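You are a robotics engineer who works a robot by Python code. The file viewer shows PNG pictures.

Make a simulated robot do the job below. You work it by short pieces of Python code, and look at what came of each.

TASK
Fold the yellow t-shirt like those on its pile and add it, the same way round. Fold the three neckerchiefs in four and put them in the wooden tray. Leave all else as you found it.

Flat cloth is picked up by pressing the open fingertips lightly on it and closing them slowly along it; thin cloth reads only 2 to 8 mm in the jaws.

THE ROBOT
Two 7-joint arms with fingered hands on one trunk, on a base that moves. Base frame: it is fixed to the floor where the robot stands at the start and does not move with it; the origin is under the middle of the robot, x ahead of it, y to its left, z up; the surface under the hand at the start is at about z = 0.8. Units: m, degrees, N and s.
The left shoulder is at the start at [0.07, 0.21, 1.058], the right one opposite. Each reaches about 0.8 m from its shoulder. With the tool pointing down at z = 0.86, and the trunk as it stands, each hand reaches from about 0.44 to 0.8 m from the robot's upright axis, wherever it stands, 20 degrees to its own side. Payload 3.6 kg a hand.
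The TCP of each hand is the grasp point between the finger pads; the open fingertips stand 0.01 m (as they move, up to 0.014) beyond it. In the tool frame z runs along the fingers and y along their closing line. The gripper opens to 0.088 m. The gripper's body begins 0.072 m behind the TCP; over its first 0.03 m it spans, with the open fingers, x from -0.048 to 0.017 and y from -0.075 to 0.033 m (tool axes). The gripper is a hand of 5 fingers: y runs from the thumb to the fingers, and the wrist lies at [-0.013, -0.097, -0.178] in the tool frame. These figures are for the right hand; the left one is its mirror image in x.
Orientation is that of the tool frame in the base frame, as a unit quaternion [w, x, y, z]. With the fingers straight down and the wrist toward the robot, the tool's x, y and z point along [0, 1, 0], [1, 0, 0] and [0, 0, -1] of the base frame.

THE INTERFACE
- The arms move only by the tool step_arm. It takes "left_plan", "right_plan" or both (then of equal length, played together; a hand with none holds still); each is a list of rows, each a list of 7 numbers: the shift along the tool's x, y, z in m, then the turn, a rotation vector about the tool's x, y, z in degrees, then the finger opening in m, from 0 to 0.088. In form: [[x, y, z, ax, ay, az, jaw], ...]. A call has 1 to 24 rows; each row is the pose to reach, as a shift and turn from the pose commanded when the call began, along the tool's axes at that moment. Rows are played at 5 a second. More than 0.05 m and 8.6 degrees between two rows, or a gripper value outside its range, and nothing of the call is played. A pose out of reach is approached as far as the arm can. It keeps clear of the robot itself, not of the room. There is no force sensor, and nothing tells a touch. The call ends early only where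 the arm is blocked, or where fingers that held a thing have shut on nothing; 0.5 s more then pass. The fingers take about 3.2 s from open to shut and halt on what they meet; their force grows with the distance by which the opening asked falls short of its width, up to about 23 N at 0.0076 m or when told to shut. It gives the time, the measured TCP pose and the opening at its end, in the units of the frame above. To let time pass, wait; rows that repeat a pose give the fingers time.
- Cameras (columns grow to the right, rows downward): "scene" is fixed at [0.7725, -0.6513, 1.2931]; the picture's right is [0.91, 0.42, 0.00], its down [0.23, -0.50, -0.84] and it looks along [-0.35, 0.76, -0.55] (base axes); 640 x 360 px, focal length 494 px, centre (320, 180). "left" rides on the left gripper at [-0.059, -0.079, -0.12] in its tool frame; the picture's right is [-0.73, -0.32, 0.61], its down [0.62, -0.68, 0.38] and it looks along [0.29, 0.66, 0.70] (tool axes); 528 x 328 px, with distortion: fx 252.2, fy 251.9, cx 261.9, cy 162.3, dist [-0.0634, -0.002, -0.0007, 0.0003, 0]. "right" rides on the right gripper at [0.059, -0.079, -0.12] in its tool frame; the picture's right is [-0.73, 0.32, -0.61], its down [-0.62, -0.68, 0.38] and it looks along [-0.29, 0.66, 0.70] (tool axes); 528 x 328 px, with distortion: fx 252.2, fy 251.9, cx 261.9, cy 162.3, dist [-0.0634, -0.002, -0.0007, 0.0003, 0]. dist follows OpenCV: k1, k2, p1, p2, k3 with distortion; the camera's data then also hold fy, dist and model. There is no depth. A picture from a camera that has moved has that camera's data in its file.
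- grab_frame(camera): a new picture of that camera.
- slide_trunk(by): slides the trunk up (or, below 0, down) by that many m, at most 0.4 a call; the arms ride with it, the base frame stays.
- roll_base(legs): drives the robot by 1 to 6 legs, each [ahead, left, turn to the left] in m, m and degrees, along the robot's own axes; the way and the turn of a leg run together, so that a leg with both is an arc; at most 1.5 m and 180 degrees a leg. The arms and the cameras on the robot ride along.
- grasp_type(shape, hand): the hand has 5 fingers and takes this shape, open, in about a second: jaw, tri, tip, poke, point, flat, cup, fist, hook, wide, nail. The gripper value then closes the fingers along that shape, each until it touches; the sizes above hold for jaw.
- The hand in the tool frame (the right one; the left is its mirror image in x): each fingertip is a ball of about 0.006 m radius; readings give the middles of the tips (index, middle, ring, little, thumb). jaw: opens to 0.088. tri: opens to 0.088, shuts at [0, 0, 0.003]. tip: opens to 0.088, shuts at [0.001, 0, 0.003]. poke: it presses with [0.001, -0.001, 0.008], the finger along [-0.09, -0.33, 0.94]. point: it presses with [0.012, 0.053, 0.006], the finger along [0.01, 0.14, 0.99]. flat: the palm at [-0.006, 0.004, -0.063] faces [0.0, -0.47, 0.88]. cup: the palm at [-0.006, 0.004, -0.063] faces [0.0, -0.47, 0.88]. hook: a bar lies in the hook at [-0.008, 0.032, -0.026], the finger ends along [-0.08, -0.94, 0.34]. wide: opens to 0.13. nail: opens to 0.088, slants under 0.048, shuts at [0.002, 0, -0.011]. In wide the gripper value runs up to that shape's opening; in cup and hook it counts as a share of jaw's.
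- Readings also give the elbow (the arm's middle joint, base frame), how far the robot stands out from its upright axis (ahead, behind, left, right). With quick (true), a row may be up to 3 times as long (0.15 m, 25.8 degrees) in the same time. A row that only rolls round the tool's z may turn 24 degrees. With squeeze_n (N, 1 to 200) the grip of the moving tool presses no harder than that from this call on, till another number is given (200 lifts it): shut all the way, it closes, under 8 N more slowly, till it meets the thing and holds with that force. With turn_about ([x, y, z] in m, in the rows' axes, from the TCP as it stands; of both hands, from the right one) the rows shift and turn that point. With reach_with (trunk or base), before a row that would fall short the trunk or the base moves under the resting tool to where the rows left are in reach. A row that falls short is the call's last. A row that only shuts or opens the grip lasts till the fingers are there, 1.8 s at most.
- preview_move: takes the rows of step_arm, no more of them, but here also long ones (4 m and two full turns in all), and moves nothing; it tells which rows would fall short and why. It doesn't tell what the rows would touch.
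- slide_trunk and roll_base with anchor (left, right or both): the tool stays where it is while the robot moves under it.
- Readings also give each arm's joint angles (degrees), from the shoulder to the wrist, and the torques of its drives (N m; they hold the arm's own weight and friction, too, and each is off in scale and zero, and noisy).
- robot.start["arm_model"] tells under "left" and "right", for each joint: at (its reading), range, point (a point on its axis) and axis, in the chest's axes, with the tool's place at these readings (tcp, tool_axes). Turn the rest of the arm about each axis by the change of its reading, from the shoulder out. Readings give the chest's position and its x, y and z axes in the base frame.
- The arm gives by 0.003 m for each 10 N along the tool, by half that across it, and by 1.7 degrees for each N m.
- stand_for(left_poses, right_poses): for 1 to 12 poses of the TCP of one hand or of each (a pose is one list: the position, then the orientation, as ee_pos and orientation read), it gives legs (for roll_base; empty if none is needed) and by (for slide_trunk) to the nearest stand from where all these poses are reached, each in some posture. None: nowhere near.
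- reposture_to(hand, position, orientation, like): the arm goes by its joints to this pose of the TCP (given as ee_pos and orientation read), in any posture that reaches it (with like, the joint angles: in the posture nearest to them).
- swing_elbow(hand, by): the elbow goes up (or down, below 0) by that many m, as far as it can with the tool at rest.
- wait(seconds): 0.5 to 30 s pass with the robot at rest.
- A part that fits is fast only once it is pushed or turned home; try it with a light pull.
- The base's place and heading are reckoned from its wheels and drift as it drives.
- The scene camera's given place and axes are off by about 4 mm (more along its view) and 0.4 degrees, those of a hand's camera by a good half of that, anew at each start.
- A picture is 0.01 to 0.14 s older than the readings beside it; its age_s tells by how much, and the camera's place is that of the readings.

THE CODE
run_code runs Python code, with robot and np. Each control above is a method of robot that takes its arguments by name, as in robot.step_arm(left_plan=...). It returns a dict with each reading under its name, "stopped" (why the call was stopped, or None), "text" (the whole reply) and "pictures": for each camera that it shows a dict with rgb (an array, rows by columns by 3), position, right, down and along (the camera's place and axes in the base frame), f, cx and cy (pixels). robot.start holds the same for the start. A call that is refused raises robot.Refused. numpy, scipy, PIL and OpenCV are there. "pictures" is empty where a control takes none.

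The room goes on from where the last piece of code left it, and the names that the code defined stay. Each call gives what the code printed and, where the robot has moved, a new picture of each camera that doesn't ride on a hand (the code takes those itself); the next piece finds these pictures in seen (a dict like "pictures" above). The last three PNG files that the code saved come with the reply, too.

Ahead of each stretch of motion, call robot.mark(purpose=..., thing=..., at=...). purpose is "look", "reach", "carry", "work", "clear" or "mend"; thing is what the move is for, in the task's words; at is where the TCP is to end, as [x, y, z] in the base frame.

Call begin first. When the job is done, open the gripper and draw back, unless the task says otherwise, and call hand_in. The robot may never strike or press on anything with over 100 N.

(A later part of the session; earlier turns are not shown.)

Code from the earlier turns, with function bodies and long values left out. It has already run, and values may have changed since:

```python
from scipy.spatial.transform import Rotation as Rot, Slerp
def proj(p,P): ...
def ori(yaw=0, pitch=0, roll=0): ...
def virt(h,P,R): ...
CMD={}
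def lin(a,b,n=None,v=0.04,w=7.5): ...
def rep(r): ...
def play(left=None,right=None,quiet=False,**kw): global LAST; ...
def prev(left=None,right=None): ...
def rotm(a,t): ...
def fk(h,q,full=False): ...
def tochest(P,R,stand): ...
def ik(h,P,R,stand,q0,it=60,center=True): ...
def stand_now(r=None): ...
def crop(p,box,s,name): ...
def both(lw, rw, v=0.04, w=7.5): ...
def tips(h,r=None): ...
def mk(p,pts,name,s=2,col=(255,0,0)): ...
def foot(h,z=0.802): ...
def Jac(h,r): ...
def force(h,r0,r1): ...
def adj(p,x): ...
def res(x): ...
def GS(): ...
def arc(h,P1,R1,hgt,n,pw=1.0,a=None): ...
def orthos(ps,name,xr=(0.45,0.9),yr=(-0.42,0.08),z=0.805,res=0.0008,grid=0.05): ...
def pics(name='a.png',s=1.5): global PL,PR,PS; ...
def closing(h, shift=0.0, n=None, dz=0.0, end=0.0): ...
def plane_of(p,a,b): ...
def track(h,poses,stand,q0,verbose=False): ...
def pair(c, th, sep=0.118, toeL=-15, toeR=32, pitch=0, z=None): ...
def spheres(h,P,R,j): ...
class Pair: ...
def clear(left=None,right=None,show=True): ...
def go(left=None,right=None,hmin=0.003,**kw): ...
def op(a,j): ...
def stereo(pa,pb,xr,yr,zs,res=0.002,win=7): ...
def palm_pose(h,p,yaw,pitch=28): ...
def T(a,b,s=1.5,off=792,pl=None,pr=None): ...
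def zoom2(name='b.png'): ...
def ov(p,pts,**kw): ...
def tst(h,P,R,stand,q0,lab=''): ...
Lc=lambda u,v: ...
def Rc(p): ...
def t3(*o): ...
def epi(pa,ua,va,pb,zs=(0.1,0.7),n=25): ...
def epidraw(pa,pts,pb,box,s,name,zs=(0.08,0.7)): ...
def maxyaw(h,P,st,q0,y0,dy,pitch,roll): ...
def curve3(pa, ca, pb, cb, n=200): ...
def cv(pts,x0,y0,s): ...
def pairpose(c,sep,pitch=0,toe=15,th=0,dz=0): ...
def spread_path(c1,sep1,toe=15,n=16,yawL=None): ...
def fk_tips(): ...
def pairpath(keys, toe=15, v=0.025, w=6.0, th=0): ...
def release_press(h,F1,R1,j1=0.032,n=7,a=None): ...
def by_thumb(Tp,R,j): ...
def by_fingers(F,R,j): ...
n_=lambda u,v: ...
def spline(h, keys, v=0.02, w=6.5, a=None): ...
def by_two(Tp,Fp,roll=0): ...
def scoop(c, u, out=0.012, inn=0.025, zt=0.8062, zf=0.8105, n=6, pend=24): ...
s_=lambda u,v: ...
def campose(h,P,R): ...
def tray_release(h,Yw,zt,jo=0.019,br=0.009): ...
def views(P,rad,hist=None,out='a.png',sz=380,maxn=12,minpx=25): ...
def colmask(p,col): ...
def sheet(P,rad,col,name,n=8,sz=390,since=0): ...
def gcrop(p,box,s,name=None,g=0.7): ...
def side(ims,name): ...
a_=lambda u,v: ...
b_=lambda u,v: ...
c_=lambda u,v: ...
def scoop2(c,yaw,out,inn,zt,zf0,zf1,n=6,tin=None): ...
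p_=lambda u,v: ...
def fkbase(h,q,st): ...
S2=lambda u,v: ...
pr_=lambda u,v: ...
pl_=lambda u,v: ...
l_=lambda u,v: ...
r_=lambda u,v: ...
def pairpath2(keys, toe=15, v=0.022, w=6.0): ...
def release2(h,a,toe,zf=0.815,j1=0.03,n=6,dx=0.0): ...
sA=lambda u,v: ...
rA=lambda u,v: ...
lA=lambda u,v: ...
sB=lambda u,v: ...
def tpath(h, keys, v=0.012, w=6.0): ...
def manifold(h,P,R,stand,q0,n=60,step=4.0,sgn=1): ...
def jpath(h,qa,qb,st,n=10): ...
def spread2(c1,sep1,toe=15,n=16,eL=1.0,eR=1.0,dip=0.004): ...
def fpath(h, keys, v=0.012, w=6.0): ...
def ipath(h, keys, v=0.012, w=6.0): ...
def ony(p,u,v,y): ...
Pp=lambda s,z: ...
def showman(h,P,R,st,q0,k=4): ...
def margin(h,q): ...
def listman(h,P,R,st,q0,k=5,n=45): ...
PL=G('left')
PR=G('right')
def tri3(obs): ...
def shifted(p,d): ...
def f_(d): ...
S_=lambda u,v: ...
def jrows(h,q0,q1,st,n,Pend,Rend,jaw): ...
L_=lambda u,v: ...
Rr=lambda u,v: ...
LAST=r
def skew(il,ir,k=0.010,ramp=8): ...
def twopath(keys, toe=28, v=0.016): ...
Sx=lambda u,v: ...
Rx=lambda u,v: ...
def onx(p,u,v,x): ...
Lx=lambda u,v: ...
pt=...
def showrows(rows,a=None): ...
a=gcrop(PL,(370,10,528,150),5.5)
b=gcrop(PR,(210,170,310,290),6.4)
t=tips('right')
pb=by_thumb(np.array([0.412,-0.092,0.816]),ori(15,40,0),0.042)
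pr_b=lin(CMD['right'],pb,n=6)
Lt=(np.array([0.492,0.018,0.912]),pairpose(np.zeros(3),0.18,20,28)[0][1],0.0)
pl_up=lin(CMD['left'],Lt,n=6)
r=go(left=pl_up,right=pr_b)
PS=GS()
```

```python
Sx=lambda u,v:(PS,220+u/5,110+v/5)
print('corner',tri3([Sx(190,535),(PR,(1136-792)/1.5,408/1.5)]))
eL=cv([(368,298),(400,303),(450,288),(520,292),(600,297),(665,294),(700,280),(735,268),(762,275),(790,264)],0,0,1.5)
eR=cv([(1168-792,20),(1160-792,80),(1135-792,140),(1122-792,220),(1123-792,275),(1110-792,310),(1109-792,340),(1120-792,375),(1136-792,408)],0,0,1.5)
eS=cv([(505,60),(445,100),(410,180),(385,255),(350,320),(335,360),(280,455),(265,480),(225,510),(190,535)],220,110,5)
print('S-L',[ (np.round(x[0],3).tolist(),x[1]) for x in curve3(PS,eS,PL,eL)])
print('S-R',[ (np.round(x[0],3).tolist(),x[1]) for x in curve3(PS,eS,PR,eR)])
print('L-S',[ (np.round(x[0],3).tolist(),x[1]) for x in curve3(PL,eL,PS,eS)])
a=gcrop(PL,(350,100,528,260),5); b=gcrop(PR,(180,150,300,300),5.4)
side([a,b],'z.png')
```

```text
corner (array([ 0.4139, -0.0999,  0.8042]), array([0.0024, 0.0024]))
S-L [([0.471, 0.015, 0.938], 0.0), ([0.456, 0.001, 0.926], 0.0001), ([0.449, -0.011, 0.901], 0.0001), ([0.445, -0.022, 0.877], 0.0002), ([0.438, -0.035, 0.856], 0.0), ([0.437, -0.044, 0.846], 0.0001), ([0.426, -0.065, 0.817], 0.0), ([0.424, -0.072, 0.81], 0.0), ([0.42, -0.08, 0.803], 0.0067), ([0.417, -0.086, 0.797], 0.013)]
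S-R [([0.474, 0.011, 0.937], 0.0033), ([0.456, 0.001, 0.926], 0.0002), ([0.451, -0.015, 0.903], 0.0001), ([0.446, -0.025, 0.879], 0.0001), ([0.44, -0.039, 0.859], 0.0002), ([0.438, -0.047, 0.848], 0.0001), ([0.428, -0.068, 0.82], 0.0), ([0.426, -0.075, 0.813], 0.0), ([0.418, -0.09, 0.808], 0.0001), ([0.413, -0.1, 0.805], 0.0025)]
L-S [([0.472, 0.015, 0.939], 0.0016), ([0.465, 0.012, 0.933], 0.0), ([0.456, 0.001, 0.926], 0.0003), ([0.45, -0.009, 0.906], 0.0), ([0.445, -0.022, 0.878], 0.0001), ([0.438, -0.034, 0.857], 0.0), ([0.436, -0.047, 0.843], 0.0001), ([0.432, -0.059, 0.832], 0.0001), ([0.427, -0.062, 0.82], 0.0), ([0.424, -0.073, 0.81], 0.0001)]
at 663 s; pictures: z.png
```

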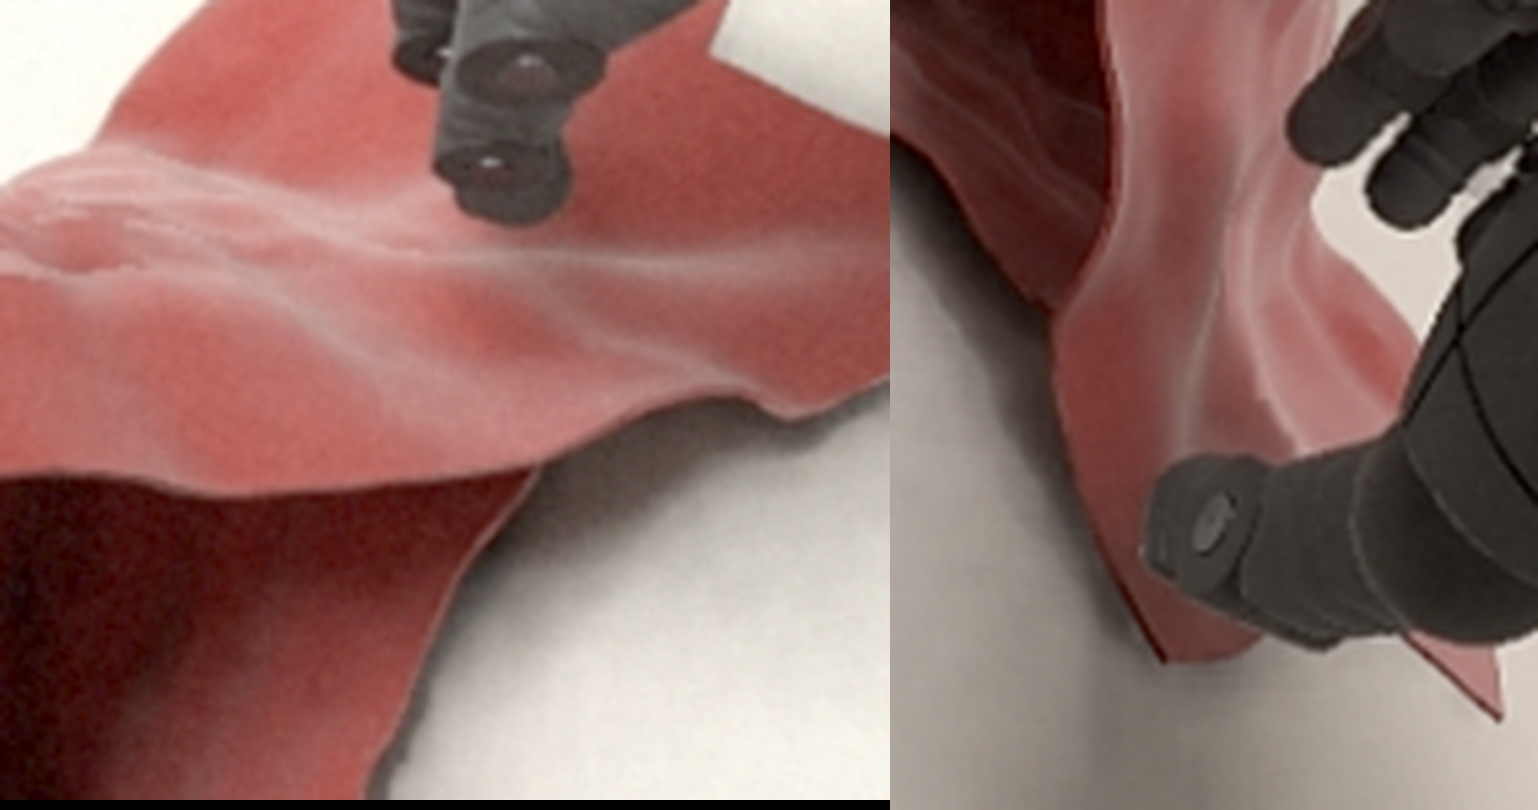

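```python
st=stand_now(); qR0=np.array(LAST['right_joint angles']); qL0=np.array(LAST['left_joint angles'])
Pw=np.array([0.495,-0.16,0.99]); Rw=ori(-8,0,58)
listman('right',Pw,Rw,st,[60,50,-70,110,60,-45,70],k=6)
Ph=np.array([0.535,0.015,1.13]); Rh=ori(8,12,16)
listman('left',Ph,Rh,st,[130,8,-120,90,80,-70,80],k=4)
```

```text
[ 23.  -3.  11. 114.  39. -87.  33.] -6.2
    [ 21.  11.   1. 114.  47. -77.  44.] 3.9
    [ 22.  25.  -9. 114.  53. -66.  54.] 15.3
    [ 26.  38. -21. 114.  57. -54.  63.] 27.0
    [ 34.  49. -35. 114.  58. -43.  72.] 30.4
    [ 45.  56. -51. 114.  58. -35.  81.] 30.4
    [ 56.  60. -64. 114.  56. -29.  88.] 30.5
    [ 69.  62. -80. 114.  52. -23.  98.] 30.5
    [ 81.  62. -95. 114.  45. -19. 109.] 30.5
    [  91.   61. -108.  114.   35.  -15.  123.] 30.5
    [  99.   59. -118.  114.   22.  -13.  139.] 29.4
    [ 105.   58. -125.  114.    8.  -12.  156.] 16.3
    [ 110.   55. -132.  114.   -7.  -12.  173.] -0.9
    [ 148.   -6. -148.   90.  104.  -51.   80.] -1.0
    [ 143.   -0. -140.   90.   95.  -59.   82.] 6.7
    [ 138.    5. -132.   90.   88.  -67.   82.] 14.1
    [ 132.   10. -123.   90.   80.  -75.   81.] 6.1
    [ 127.   13. -116.   90.   75.  -81.   80.] 0.3
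    [ 120.   16. -107.   90.   68.  -88.   77.] -7.0
at 663 s; pictures: none, as the robot has not moved
```

```python
kR=[(CMD['right'][0],(15,40,0),0.042),((0.436,-0.11,0.875),(13,32,8),0.042),((0.46,-0.155,0.935),(6,17,30),0.042),(Pw+np.array([0,-0.01,0]),(-6,0,58),0.042)]
pR=spline('right',kR,v=0.02,w=5.5); n=len(pR); print(n)
cL0=CMD['left']; pL=[]
sl_=Slerp([0,1],Rot.concatenate([cL0[1],Rh]))
for i in range(1,n+1):
    t=i/n; s=t*t*(3-2*t)*0.6+0.4*t
    pL.append((cL0[0]+(Ph-cL0[0])*np.array([min(1,s*1.3),s,s]),sl_(s),0.0))
a=cL0
for b,c in zip(pL,pR): print(b[0].round(3),round(np.linalg.norm(b[0]-a[0]),3),c[0].round(3)); a=b
prev(left=pL,right=pR); clear(left=pL,right=pR)
```

```text
16
[0.494 0.018 0.919] 0.007 [ 0.432 -0.094  0.848]
[0.496 0.018 0.929] 0.01 [ 0.434 -0.101  0.861]
[0.499 0.018 0.94 ] 0.012 [ 0.436 -0.109  0.874]
[0.503 0.017 0.954] 0.014 [ 0.439 -0.118  0.886]
[0.507 0.017 0.97 ] 0.016 [ 0.443 -0.127  0.898]
[0.511 0.017 0.986] 0.017 [ 0.447 -0.137  0.909]
[0.515 0.017 1.003] 0.018 [ 0.452 -0.146  0.92 ]
[0.52  0.016 1.021] 0.018 [ 0.458 -0.153  0.93 ]
[0.524 0.016 1.039] 0.018 [ 0.463 -0.157  0.94 ]
[0.529 0.016 1.056] 0.018 [ 0.468 -0.16   0.949]
[0.533 0.016 1.072] 0.017 [ 0.473 -0.163  0.958]
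[0.535 0.016 1.088] 0.015 [ 0.478 -0.166  0.966]
[0.535 0.015 1.102] 0.014 [ 0.482 -0.168  0.973]
[0.535 0.015 1.113] 0.012 [ 0.487 -0.169  0.98 ]
[0.535 0.015 1.123] 0.01 [ 0.491 -0.17   0.985]
[0.535 0.015 1.13 ] 0.007 [ 0.495 -0.17   0.99 ]
every row is in reach
left fingertips at the last pose, as now bent (base frame): [[0.544, 0.012, 1.128], [0.533, 0.022, 1.13], [0.53, 0.037, 1.136], [0.528, 0.045, 1.149], [0.537, 0.012, 1.13]]
right fingertips at the last pose, as now bent (base frame): [[0.523, -0.168, 0.993], [0.522, -0.175, 0.981], [0.521, -0.185, 0.971], [0.521, -0.2, 0.965], [0.468, -0.165, 0.989]]
clear: hands 0.092 (row 3) poles 0.165 (row 11) wall 0.406
at 663 s; pictures: scene
```

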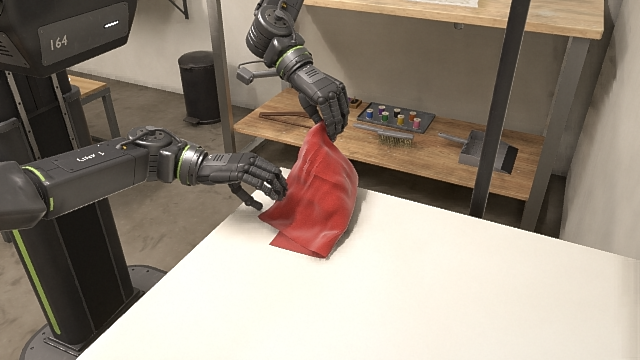

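```python
robot.mark(purpose='mend',thing='red neckerchief (hang it again to regrip its corner)',at=Ph.tolist())
r=go(left=pL,right=pR); print(r['stopped'])
import time
pics('s1.png'); PS=GS()
```

```text
clear: hands 0.092 (row 3) poles 0.165 (row 11) wall 0.406
left [0.5351 0.0149 1.1303] err [ 0.1 -0.1  0.3] ang 0.4 jaw 0.0 elbow [0.251, 0.198, 1.354] q [132.4, 10.4, -122.9, 91.0, 80.4, -75.3, 81.0]
right [ 0.4956 -0.171   0.9906] err [ 0.6 -1.   0.6] ang 0.1 jaw 0.042 elbow [0.171, -0.516, 1.123] q [77.0, 63.8, -89.8, 112.7, 58.1, -18.0, 93.4]
t 667.6 stopped None base [-0.057, -0.0438, -0.2] chest [-0.0525, -0.0447, 1.1586]
None
at 668 s; pictures: scene, s1.png
```

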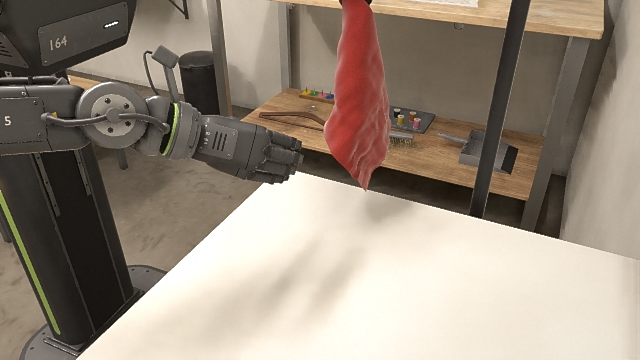

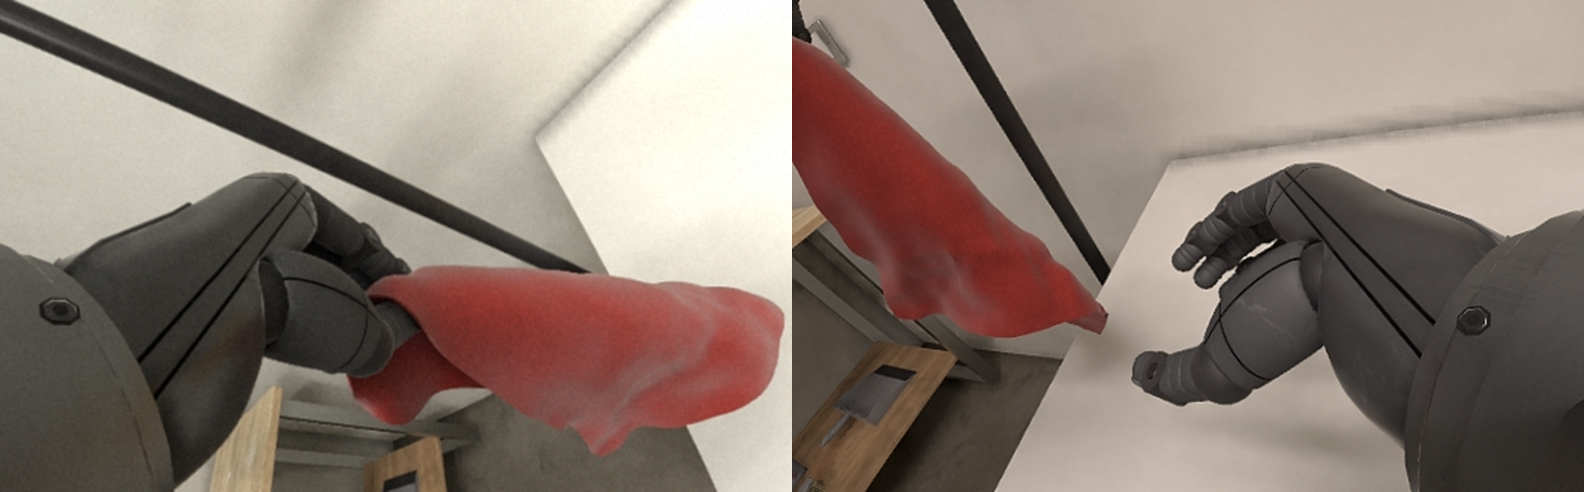

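```python
time.sleep(1.5)
pics('s1.png'); PS=GS()
a=gcrop(PL,(220,150,528,328),3.4); b=gcrop(PR,(0,10,230,240),3)
side([a,b],'z.png')
gcrop(PS,(290,0,430,210),4.5,'z2.png')
print(PL['position'],PR['position'])
```

```text
[ 0.4525 -0.0885  1.212 ] [ 0.4097 -0.233   1.1062]
at 669 s; pictures: s1.png, z.png, z2.png
```

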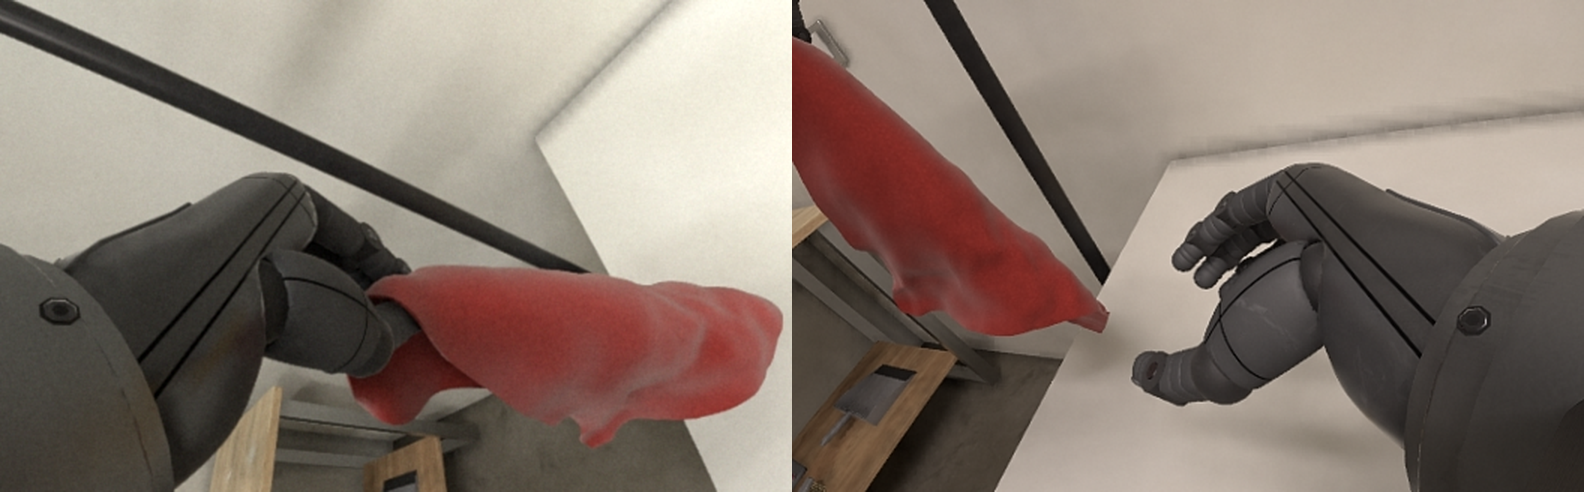

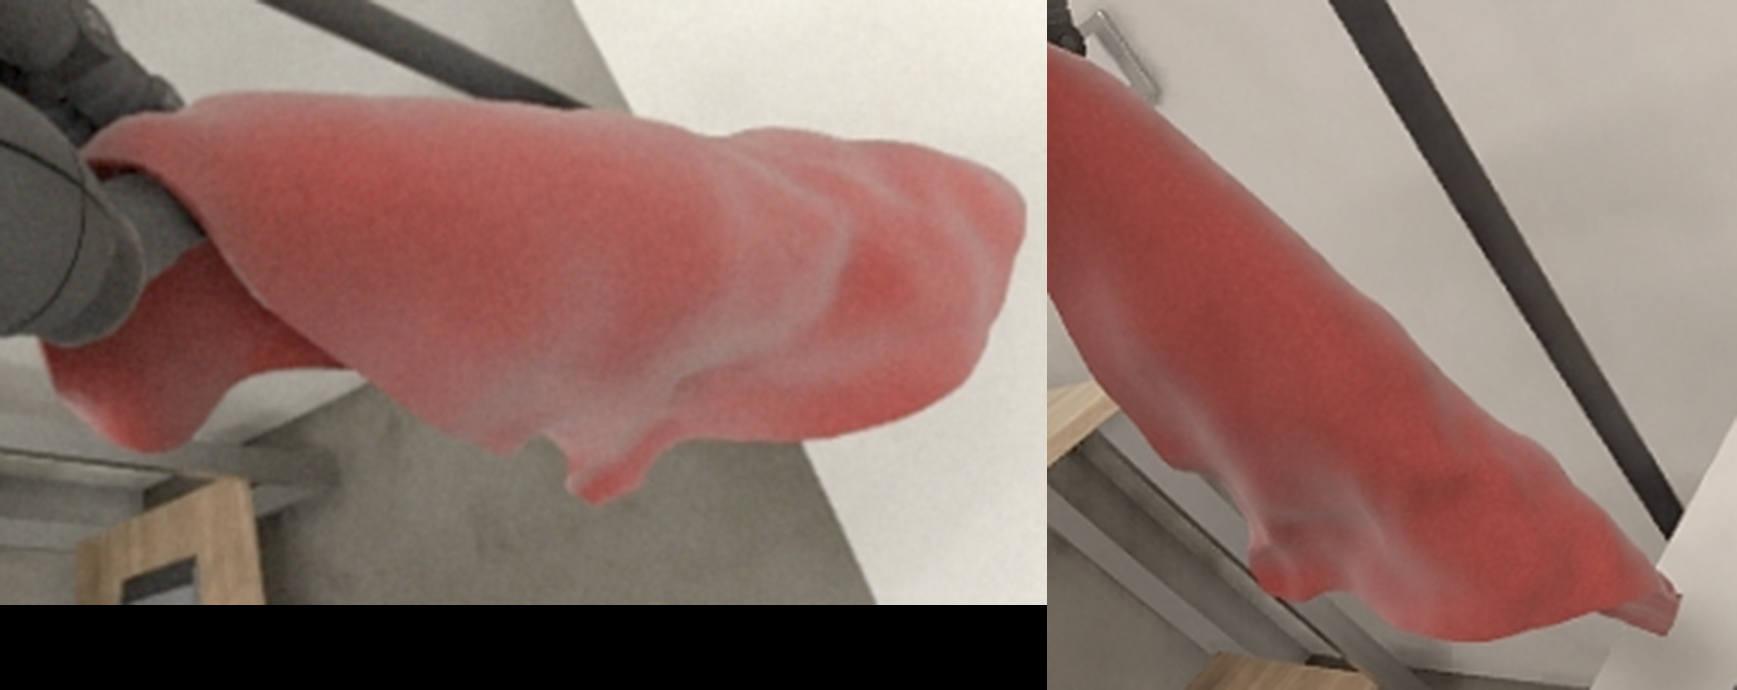

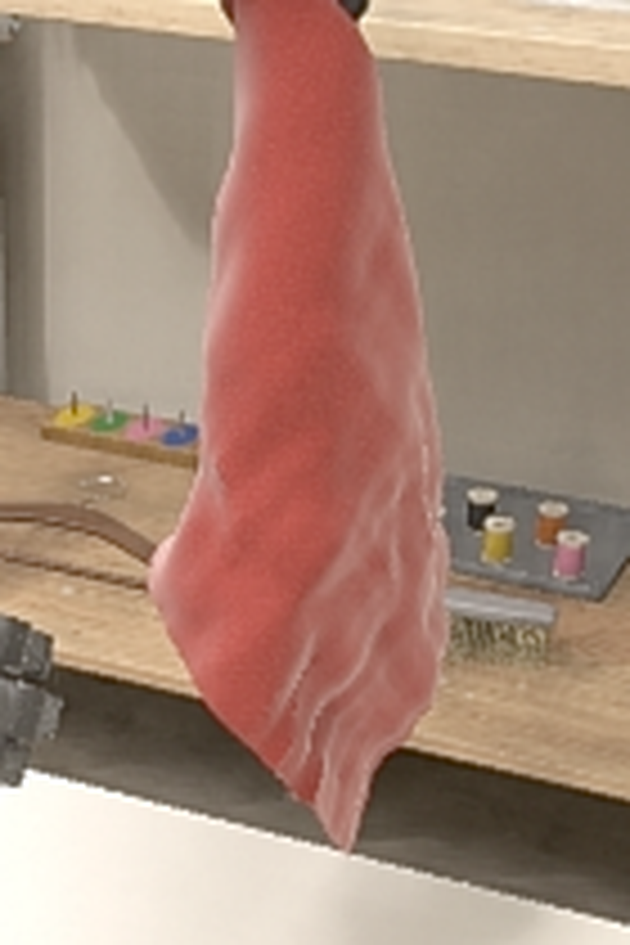

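```python
L_=lambda u,v:(PL,220+u/3.4,150+v/3.4)
R_2=lambda u,v:(PR,(u-1047)/3,10+v/3)
S_=lambda u,v:(PS,290+u/4.5,v/4.5)
print('bump',tri3([L_(505,455),R_2(1175,468)]))
print('notch',tri3([L_(542,432),R_2(1205,475)]))
print('c1',tri3([L_(570,485),R_2(1250,555)]))
print('corner',tri3([L_(598,503),R_2(1265,590)]),tri3([L_(598,503),R_2(1265,590),S_(150,585)]))
print('c2',tri3([L_(675,442),R_2(1345,592)]))
print('D',tri3([R_2(1668,633),S_(348,852)]))
eL=cv([(100,165),(150,175),(200,220),(260,300),(360,375),(450,430),(505,455)],220,150,3.4)
eR=cv([(3,300),(50,375),(93,425),(128,468)],0,10,3)
print([ (np.round(x[0],3).tolist(),x[1]) for x in curve3(PR,eR,PL,eL)])
st=stand_now(); qL0=np.array(LAST['left_joint angles'])
def best(h,P,R,st,q0s):
    bb=None
    for q0 in q0s:
        q=ik(h,np.array(P),R,st,q0)
        if q[1]<1e-3 and q[2]<0.5:
            m=margin(h,q[0])
            if bb is None or m>bb[0]: bb=(round(m),q[0].round(0))
    return bb
for P in [(0.54,0.03,1.13),(0.56,0.10,1.11)]:
  for yaw in (0,-25,-50):
    for roll in (35,55,75):
        print(P,yaw,roll,best('left',P,ori(yaw,0,roll),st,[qL0,[120,20,-110,90,100,-50,20],[100,40,-90,100,120,-50,-20]]))
```

```text
bump (array([0.5108, 0.0323, 1.0293]), array([0.0029, 0.0029]))
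notch (array([0.5131, 0.0246, 1.0242]), array([0.0022, 0.0022]))
c1 (array([0.5105, 0.0429, 0.9895]), array([0.0034, 0.0034]))
corner (array([0.5066, 0.0451, 0.9763]), array([0.0027, 0.0027])) (array([0.4971, 0.0287, 0.9614]), array([0.0236, 0.022 , 0.0433]))
c2 (array([0.5163, 0.0245, 0.9634]), array([0.0026, 0.0026]))
D (array([ 0.5752, -0.0353,  0.8637]), array([0.001, 0.001]))
[([0.519, 0.025, 1.086], 0.0001), ([0.517, 0.032, 1.063], 0.0), ([0.52, 0.043, 1.043], 0.0001), ([0.521, 0.05, 1.024], 0.0)]
(0.54, 0.03, 1.13) 0 35 (2, array([ 131.,    2., -128.,   78.,   90.,  -79.,   54.]))
(0.54, 0.03, 1.13) 0 55 (0, array([ 133.,  -13., -142.,   73.,   95.,  -81.,   48.]))
(0.54, 0.03, 1.13) 0 75 None
(0.54, 0.03, 1.13) -25 35 (10, array([ 127.,   18., -116.,   93.,   75.,  -71.,   41.]))
(0.54, 0.03, 1.13) -25 55 (6, array([ 132.,    7., -126.,   95.,   68.,  -75.,   45.]))
(0.54, 0.03, 1.13) -25 75 (0, array([ 134.,   -5., -136.,   96.,   62.,  -81.,   47.]))
(0.54, 0.03, 1.13) -50 35 (18, array([ 116.,   32., -101.,  100.,   69.,  -63.,   16.]))
(0.54, 0.03, 1.13) -50 55 (13, array([ 119.,   28., -109.,  109.,   48.,  -68.,   25.]))
(0.54, 0.03, 1.13) -50 75 (3, array([ 121.,   22., -119.,  114.,   30.,  -78.,   32.]))
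(0.56, 0.1, 1.11) 0 35 (4, array([ 128.,   13., -128.,   83.,   81.,  -77.,   53.]))
(0.56, 0.1, 1.11) 0 55 (0, array([ 129.,   -0., -139.,   80.,   81.,  -81.,   49.]))
(0.56, 0.1, 1.11) 0 75 None
(0.56, 0.1, 1.11) -25 35 (11, array([ 121.,   29., -113.,   96.,   67.,  -70.,   35.]))
(0.56, 0.1, 1.11) -25 55 (5, array([ 126.,   20., -124.,  100.,   56.,  -76.,   41.]))
(0.56, 0.1, 1.11) -25 75 (0, array([ 129.,    7., -138.,  101.,   50.,  -81.,   47.]))
(0.56, 0.1, 1.11) -50 35 (21, array([110.,  42., -98., 100.,  67., -60.,   6.]))
(0.56, 0.1, 1.11) -50 55 (15, array([ 109.,   41., -102.,  110.,   42.,  -66.,   15.]))
(0.56, 0.1, 1.11) -50 75 (6, array([ 106.,   39., -107.,  116.,   18.,  -75.,   18.]))
at 669 s; pictures: none, as the robot has not moved
```

```python
for P in [(0.50,0.0,1.12),(0.47,0.02,1.12)]:
  for yaw in (-100,-115,-130):
    print(P,yaw,best('left',P,ori(yaw,12,14),st,[[110,40,-90,100,90,-50,-40],[100,40,-90,100,120,-50,-60]]))
Ph2=np.array([0.485,0.0,1.12])
kL=[(CMD['left'][0],(8,12,16),0),((0.51,0.01,1.125),(-58,12,15),0),(Ph2,(-124,12,14),0)]
pL=spline('left',kL,v=0.02,w=6.0); print(len(pL))
prev(left=pL[:24]); clear(left=pL)
for yaw in (15,30,45):
    print(yaw,best('right',(0.51,-0.02,0.99),ori(yaw,0,58),st,[np.array(LAST['right_joint angles']),[60,50,-70,110,60,-45,70]]))
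```

```text
(0.5, 0.0, 1.12) -100 (13, array([ 93.,  35., -74.,  82., 121., -68., -57.]))
(0.5, 0.0, 1.12) -115 (3, array([ 96.,  29., -78.,  69., 133., -78., -76.]))
(0.5, 0.0, 1.12) -130 None
(0.47, 0.02, 1.12) -100 (15, array([ 93.,  42., -74.,  91., 122., -66., -55.]))
(0.47, 0.02, 1.12) -115 (5, array([ 95.,  37., -77.,  80., 133., -76., -73.]))
(0.47, 0.02, 1.12) -130 None
26
every row is in reach
left fingertips at the last pose, as now bent (base frame): [[0.481, -0.004, 1.118], [0.497, 0.001, 1.121], [0.509, -0.006, 1.126], [0.518, -0.01, 1.139], [0.483, 0.002, 1.121]]
clear: hands 0.134 (row 0) poles 0.122 (row 25) wall 0.368
15 (51, array([ 69.,  37., -76.,  93.,  92., -29.,  49.]))
30 (31, array([ 61.,  28., -59.,  78., 107., -50.,  19.]))
45 (14, array([ 66.,  19., -59.,  59., 119., -67.,  -1.]))
at 669 s; pictures: scene
```

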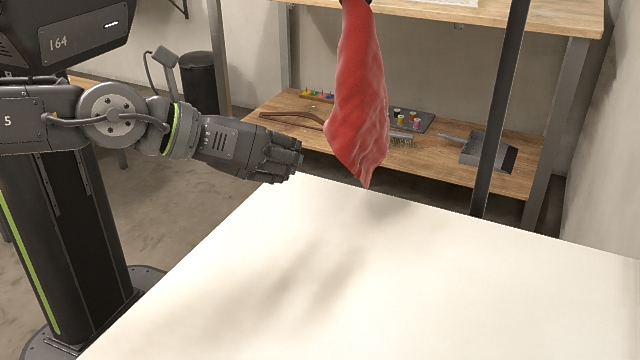

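```python
for P in [(0.48,0.0,1.09),(0.45,-0.04,1.09),(0.43,0.02,1.09),(0.50,-0.06,1.09)]:
  for yaw,pit,rol in ((-110,12,14),(-120,12,14),(-130,12,14),(-110,12,4),(-120,0,14),(-120,24,14)):
    print(P,(yaw,pit,rol),best('left',P,ori(yaw,pit,rol),st,[[110,40,-90,100,90,-50,-40],[95,37,-77,80,133,-70,-73]]))
  for yaw in (35,50,65):
    print('    R',yaw,best('right',np.array(P)+[0.02,0.0,-0.125],ori(yaw,0,58),st,[[61,28,-59,78,107,-50,19],[60,50,-70,110,60,-45,70]]))
```

```text
(0.48, 0.0, 1.09) (-110, 12, 14) (10, array([ 90.,  35., -75.,  82., 126., -71., -68.]))
(0.48, 0.0, 1.09) (-120, 12, 14) (3, array([ 93.,  32., -79.,  74., 133., -78., -80.]))
(0.48, 0.0, 1.09) (-130, 12, 14) (0, array([ 105.,   27., -102.,   66.,  154.,  -81.,  -99.]))
(0.48, 0.0, 1.09) (-110, 12, 4) (2, array([ 94.,  30., -81.,  72., 134., -79., -68.]))
(0.48, 0.0, 1.09) (-120, 0, 14) (5, array([101.,  30., -87.,  78., 129., -76., -77.]))
(0.48, 0.0, 1.09) (-120, 24, 14) (1, array([ 84.,  32., -69.,  71., 137., -80., -82.]))
    R 35 (26, array([ 58.,  22., -56.,  74., 106., -55.,  12.]))
    R 50 (11, array([ 66.,  14., -61.,  53., 120., -70.,  -7.]))
    R 65 None
(0.45, -0.04, 1.09) (-110, 12, 14) (15, array([ 89.,  34., -74.,  90., 121., -66., -59.]))
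(0.45, -0.04, 1.09) (-120, 12, 14) (8, array([ 91.,  30., -76.,  83., 129., -73., -72.]))
(0.45, -0.04, 1.09) (-130, 12, 14) (1, array([ 93.,  27., -80.,  75., 136., -80., -83.]))
(0.45, -0.04, 1.09) (-110, 12, 4) (7, array([ 92.,  29., -78.,  81., 129., -74., -60.]))
(0.45, -0.04, 1.09) (-120, 0, 14) (9, array([100.,  28., -85.,  85., 126., -72., -69.]))
(0.45, -0.04, 1.09) (-120, 24, 14) (7, array([ 81.,  31., -66.,  81., 132., -74., -74.]))
    R 35 (27, array([ 54.,  32., -55.,  85., 108., -54.,  14.]))
    R 50 (13, array([ 62.,  25., -61.,  68., 121., -68.,  -4.]))
    R 65 (0, array([ 76.,  17., -82.,  47., 143., -81., -24.]))
(0.43, 0.02, 1.09) (-110, 12, 14) (13, array([ 89.,  44., -73.,  97., 125., -68., -62.]))
(0.43, 0.02, 1.09) (-120, 12, 14) (7, array([ 91.,  41., -77.,  91., 133., -74., -74.]))
(0.43, 0.02, 1.09) (-130, 12, 14) (0, array([ 94.,  38., -82.,  84., 139., -81., -85.]))
(0.43, 0.02, 1.09) (-110, 12, 4) (6, array([ 93.,  40., -79.,  89., 133., -75., -62.]))
(0.43, 0.02, 1.09) (-120, 0, 14) (8, array([101.,  40., -87.,  94., 128., -73., -71.]))
(0.43, 0.02, 1.09) (-120, 24, 14) (5, array([ 80.,  41., -66.,  88., 136., -76., -76.]))
    R 35 (33, array([ 55.,  27., -60.,  89., 100., -48.,  23.]))
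    R 50 (18, array([ 60.,  20., -61.,  73., 115., -63.,   3.]))
    R 65 (3, array([ 69.,  11., -69.,  53., 128., -78., -14.]))
(0.5, -0.06, 1.09) (-110, 12, 14) (11, array([ 90.,  24., -74.,  73., 123., -70., -67.]))
(0.5, -0.06, 1.09) (-120, 12, 14) (3, array([ 92.,  20., -77.,  64., 130., -78., -79.]))
(0.5, -0.06, 1.09) (-130, 12, 14) (0, array([ 105.,   14., -105.,   53.,  159.,  -81., -100.]))
(0.5, -0.06, 1.09) (-110, 12, 4) (2, array([ 94.,  18., -79.,  60., 131., -79., -68.]))
(0.5, -0.06, 1.09) (-120, 0, 14) (4, array([ 99.,  19., -86.,  66., 127., -77., -77.]))
(0.5, -0.06, 1.09) (-120, 24, 14) (2, array([ 85.,  20., -68.,  61., 133., -79., -81.]))
    R 35 (20, array([ 59.,  26., -53.,  68., 112., -61.,   4.]))
    R 50 (3, array([ 69.,  17., -61.,  45., 125., -78., -15.]))
    R 65 None
at 669 s; pictures: none, as the robot has not moved
```

```python
Ph2=np.array([0.44,-0.01,1.097])
kL=[(CMD['left'][0],(8,12,16),0),((0.48,0.005,1.115),(-57,10,15),0),(Ph2,(-122,8,14),0)]
pL=spline('left',kL,v=0.02,w=6.6); print(len(pL))
a=CMD['left']; print(max(np.degrees((x[1].inv()*y[1]).magnitude()) for x,y in zip([a]+pL[:-1],pL)))
prev(left=pL[:24]); clear(left=pL)
```

```text
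23
6.478041284195281
every row is in reach
left fingertips at the last pose, as now bent (base frame): [[0.432, -0.015, 1.094], [0.448, -0.012, 1.098], [0.46, -0.02, 1.102], [0.468, -0.025, 1.115], [0.435, -0.009, 1.097]]
clear: hands 0.134 (row 0) poles 0.170 (row 0) wall 0.410
at 669 s; pictures: scene
```

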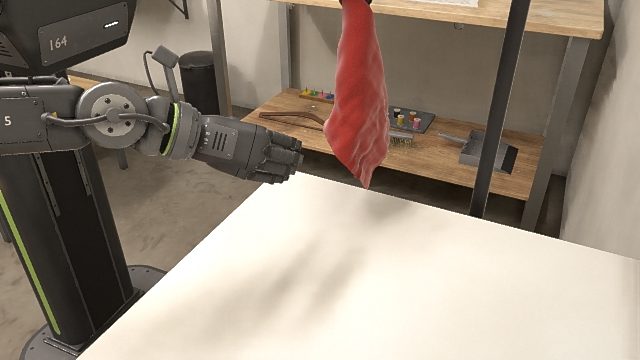

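```python
pR=lin(CMD['right'],(np.array([0.515,-0.125,1.0]),ori(30,0,58),0.036),n=len(pL))
prev(left=pL,right=pR)
robot.mark(purpose='mend',thing='red neckerchief (turn its free edge to the right hand)',at=Ph2.tolist())
r=go(left=pL,right=pR); print(r['stopped'])
time.sleep(2.0)
pics('s1.png'); PS=GS()
gcrop(PS,(210,0,370,220),4.3,'z2.png')
```

```text
every row is in reach
left fingertips at the last pose, as now bent (base frame): [[0.432, -0.015, 1.094], [0.448, -0.012, 1.098], [0.46, -0.02, 1.102], [0.468, -0.025, 1.115], [0.435, -0.009, 1.097]]
right fingertips at the last pose, as now bent (base frame): [[0.536, -0.107, 1.003], [0.54, -0.113, 0.991], [0.545, -0.122, 0.981], [0.554, -0.134, 0.975], [0.49, -0.138, 0.999]]
clear: hands 0.134 (row 0) poles 0.170 (row 0) wall 0.382
left [ 0.4399 -0.0099  1.0972] err [-0.1  0.1  0.2] ang 0.4 jaw 0.0 elbow [0.277, 0.319, 1.214] q [101.9, 35.1, -89.2, 86.9, 138.0, -71.1, -77.2]
right [ 0.5155 -0.1251  1.0004] err [ 0.5 -0.1  0.4] ang 0.4 jaw 0.0374 elbow [0.246, -0.444, 1.091] q [71.8, 43.3, -74.2, 78.3, 133.0, -50.4, 2.5]
t 675.2 stopped None base [-0.057, -0.0438, -0.2] chest [-0.0519, -0.0438, 1.1586]
None
at 676 s; pictures: scene, s1.png, z2.png
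```

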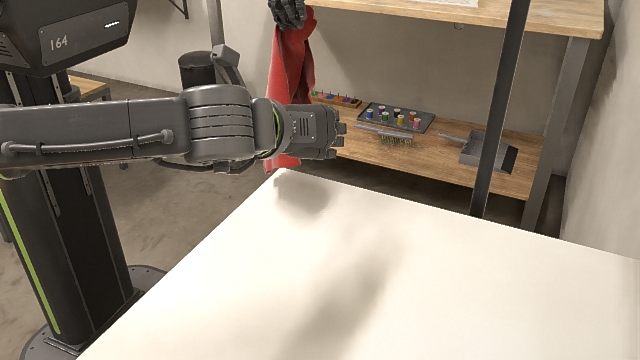

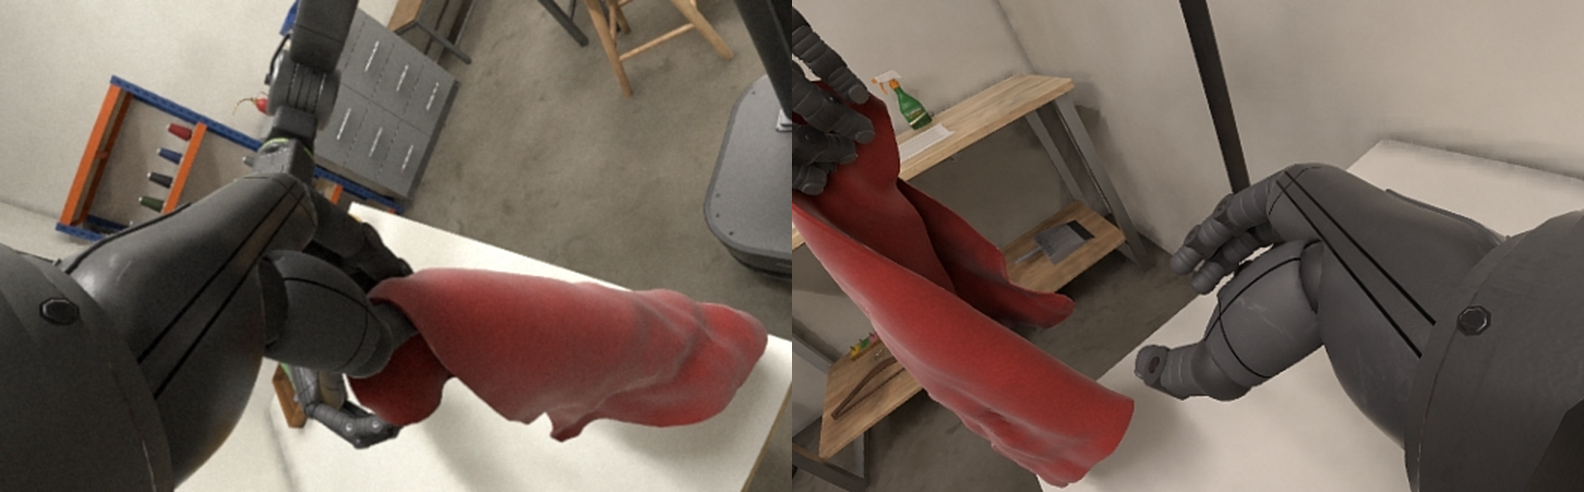

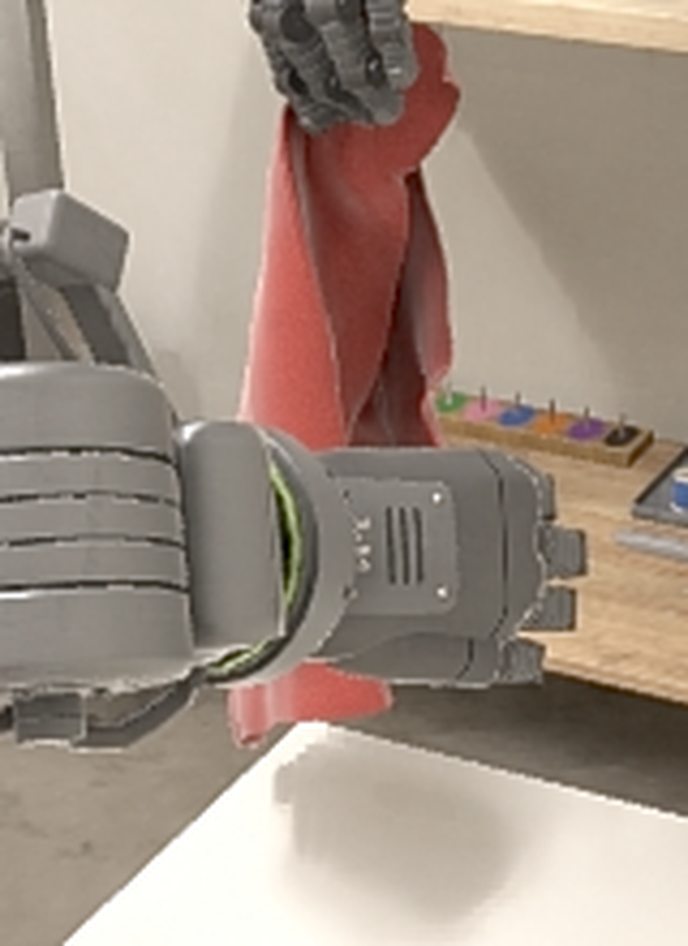

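```python
pics('s1.png'); PS=GS()
a=gcrop(PL,(270,220,420,310),5.5); b=gcrop(PR,(50,100,200,240),5.5)
side([a,b],'z.png')
print(PL['position'],PR['position'])
```

```text
[0.4178 0.1141 1.1895] [ 0.4827 -0.2262  1.1159]
at 676 s; pictures: s1.png, z.png
```

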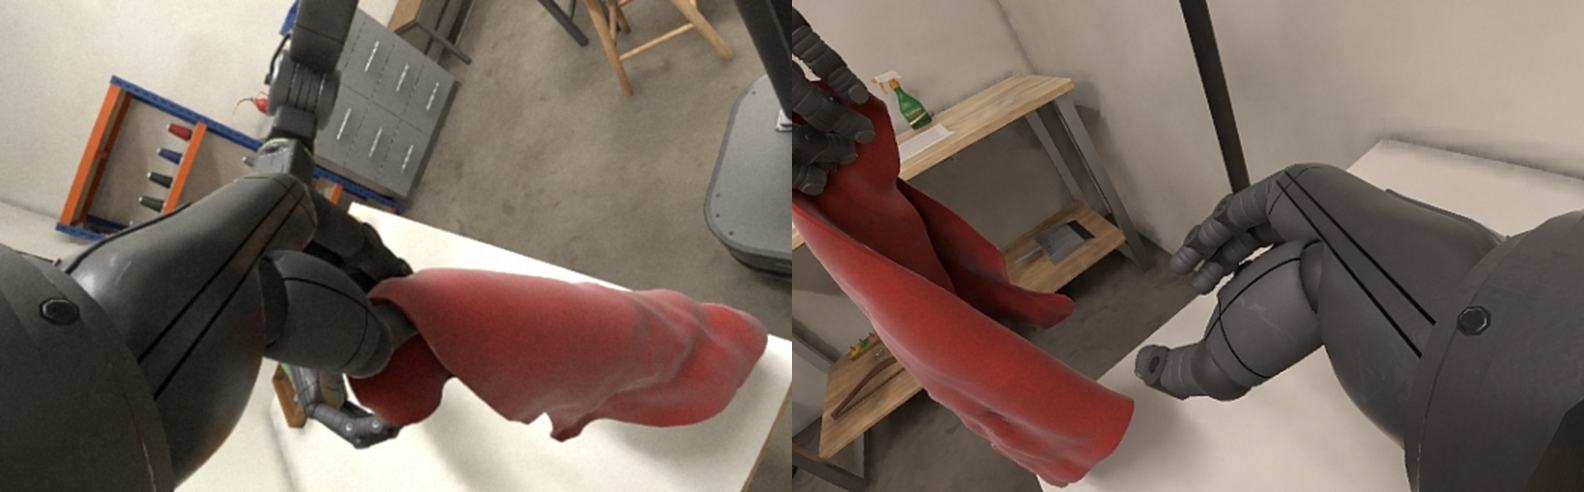

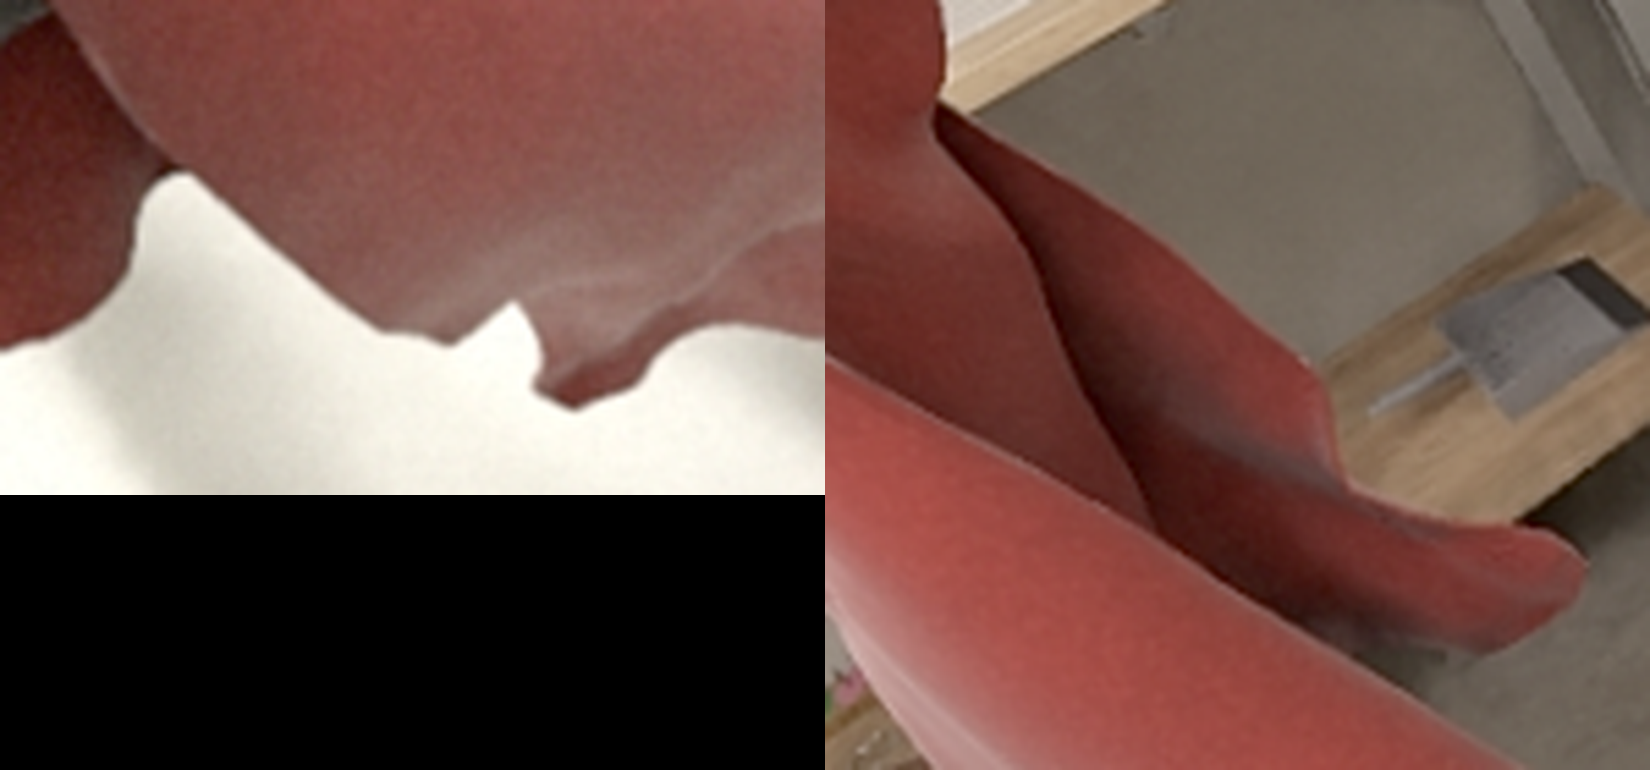

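```python
L_=lambda u,v:(PL,270+u/5.5,220+v/5.5)
R_2=lambda u,v:(PR,50+(u-825)/5.5,100+v/5.5)
for n,l,r_ in [('bump0',(380,330),(1170,250)),('bump',(455,345),(1318,375)),('notch',(515,300),(1350,487)),('k',(540,360),(1450,520)),('c1',(535,388),(1545,530)),('corner',(575,410),(1587,572)),('c2',(640,385),(1490,655)),('c3',(690,330),(1400,640))]:
    print(n,tri3([L_(*l),R_2(*r_)]))
eL=cv([(190,175),(290,260),(380,330),(455,345),(515,300),(540,350),(535,388),(575,410)],270,220,5.5)
eR=cv([(115,100),(250,190),(345,250),(493,375),(510,430),(525,487),(625,520),(720,530),(762,572)],50,100,5.5)
print([ (np.round(x[0],3).tolist(),x[1]) for x in curve3(PR,eR,PL,eL)])
# other edge via scene + right cam
oR=cv([(108,135),(200,240),(230,330),(280,420),(330,520)],50,100,5.5)
oS=cv([(408,175),(402,260),(385,350),(350,440)],210,0,4.3)
print('other edge',[ (np.round(x[0],3).tolist(),x[1]) for x in curve3(PR,oR,PS,oS)])
lR=cv([(800-792,208),(880-792,255),(960-792,298),(1050-792,350),(1133-792,400)],0,0,1.5)
lS=cv([(288,110),(305,230),(330,330),(345,440)],210,0,4.3)
print('lobe',[ (np.round(x[0],3).tolist(),x[1]) for x in curve3(PS,lS,PR,lR)])
print('lobe bottom',tri3([(PR,(1133-792)/1.5,402/1.5),(PS,210+392/4.3,695/4.3)]))
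print('scene bump',tri3([(PS,210+452/4.3,372/4.3),R_2(1318,375)]))
```

```text
bump0 (array([0.4721, 0.0084, 1.0345]), array([0.0003, 0.0003]))
bump (array([0.4774, 0.001 , 1.0061]), array([0.0006, 0.0006]))
notch (array([ 0.471 , -0.0037,  0.9884]), array([0.0003, 0.0003]))
k (array([ 0.4806, -0.0054,  0.9723]), array([0.0008, 0.0008]))
c1 (array([ 0.4904, -0.0105,  0.961 ]), array([0.0011, 0.0011]))
corner (array([ 0.4928, -0.01  ,  0.9473]), array([0.0002, 0.0002]))
c2 (array([ 0.4766, -0.004 ,  0.9436]), array([0.0069, 0.0069]))
c3 (array([0.4641, 0.0043, 0.9523]), array([0.005, 0.005]))
[([0.46, 0.022, 1.068], 0.0), ([0.467, 0.016, 1.048], 0.0), ([0.472, 0.008, 1.035], 0.0004), ([0.478, -0.016, 1.015], 0.0), ([0.476, -0.041, 1.019], 0.0), ([0.471, -0.004, 0.989], 0.0002), ([0.48, -0.006, 0.973], 0.0), ([0.49, -0.036, 0.98], 0.0), ([0.492, -0.03, 0.963], 0.0)]
other edge [([0.461, -0.023, 1.074], 0.0), ([0.461, -0.026, 1.058], 0.0), ([0.456, -0.019, 1.044], 0.0001), ([0.452, -0.018, 1.029], 0.0), ([0.448, -0.018, 1.012], 0.0)]
lobe [([0.426, -0.034, 1.094], 0.007), ([0.443, -0.061, 1.07], 0.0), ([0.452, -0.063, 1.039], 0.0), ([0.464, -0.076, 1.007], 0.0)]
lobe bottom (array([ 0.4821, -0.0784,  0.9142]), array([0.0002, 0.0002]))
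scene bump (array([ 0.4783, -0.0213,  1.015 ]), array([0.0018, 0.0018]))
at 676 s; pictures: none, as the robot has not moved
```

```python
st=stand_now()
Rp=ori(56,0,60); M=Rp.as_matrix(); print(M.round(2))
Pp_=np.array([0.461,0.0045,0.970])+0.007*M[:,1]
Ps_=Pp_-0.05*M[:,2]
print(Pp_,Ps_, best('right',Pp_,Rp,st,[np.array(LAST['right_joint angles'])]),best('right',Ps_,Rp,st,[np.array(LAST['right_joint angles'])]))
kR=[(CMD['right'][0],(30,0,58),0.036),((0.527,-0.06,1.005),(45,0,59),0.036),(Ps_,(56,0,60),0.036)]
pR=spline('right',kR,v=0.015,w=5); print(len(pR))
pR2=pR+lin(pR[-1],(Pp_,Rp,0.036),n=5)
showrows(pR2,CMD['right'])
prev(right=pR2); clear(right=pR2)
```

```text
[[-0.41  0.56 -0.72]
 [ 0.28  0.83  0.48]
 [ 0.87  0.   -0.5 ]]
[0.46491435 0.01030326 0.97      ] [ 0.50081273 -0.0139105   0.995     ] (9, array([ 65.,  16., -63.,  59., 124., -72.,  -7.])) (2, array([ 72.,  12., -64.,  45., 128., -79., -12.]))
10
[ 0.52  -0.115  1.002] 0.036 thumb [ 0.4984 -0.1262  1.0008] fing [ 0.538 -0.1    1.   ] 0.011 2.3
[ 0.523 -0.104  1.003] 0.036 thumb [ 0.5025 -0.1158  1.0023] fing [ 0.541 -0.088  1.002] 0.012 2.6
[ 0.526 -0.091  1.004] 0.036 thumb [ 0.5055 -0.1046  1.0033] fing [ 0.543 -0.075  1.003] 0.013 2.8
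[ 0.527 -0.078  1.005] 0.036 thumb [ 0.5074 -0.0928  1.0038] fing [ 0.543 -0.061  1.003] 0.013 3.0
[ 0.527 -0.066  1.005] 0.036 thumb [ 0.5084 -0.081   1.004 ] fing [ 0.543 -0.047  1.003] 0.013 3.0
[ 0.526 -0.053  1.005] 0.036 thumb [ 0.5086 -0.0695  1.0037] fing [ 0.541 -0.034  1.003] 0.012 2.9
[ 0.522 -0.042  1.003] 0.036 thumb [ 0.5053 -0.0587  1.0022] fing [ 0.536 -0.022  1.002] 0.012 2.8
[ 0.516 -0.031  1.001] 0.036 thumb [ 0.4995 -0.0489  0.9997] fing [ 0.528 -0.011  0.999] 0.013 2.5
[ 0.508 -0.022  0.998] 0.036 thumb [ 0.4927 -0.0402  0.9968] fing [ 0.52  -0.001  0.996] 0.012 2.2
[ 0.501 -0.014  0.995] 0.036 thumb [ 0.486  -0.0328  0.994 ] fing [0.512 0.007 0.994] 0.011 1.9
[ 0.494 -0.009  0.99 ] 0.036 thumb [ 0.4788 -0.028   0.989 ] fing [0.505 0.012 0.988] 0.01 0.0
[ 0.486 -0.004  0.985] 0.036 thumb [ 0.4716 -0.0232  0.984 ] fing [0.498 0.017 0.984] 0.01 0.0
[0.479 0.001 0.98 ] 0.036 thumb [ 0.4644 -0.0183  0.979 ] fing [0.491 0.022 0.978] 0.01 0.0
[0.472 0.005 0.975] 0.036 thumb [ 0.4572 -0.0135  0.974 ] fing [0.483 0.027 0.974] 0.01 0.0
[0.465 0.01  0.97 ] 0.036 thumb [ 0.4501 -0.0086  0.969 ] fing [0.476 0.032 0.968] 0.01 0.0
every row is in reach
right fingertips at the last pose, as now bent (base frame): [[0.475, 0.034, 0.973], [0.481, 0.029, 0.961], [0.488, 0.025, 0.95], [0.502, 0.017, 0.944], [0.45, -0.009, 0.969]]
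clear: hands 0.051 (row 14) poles 0.173 (row 0) wall 0.322
at 676 s; pictures: scene
```

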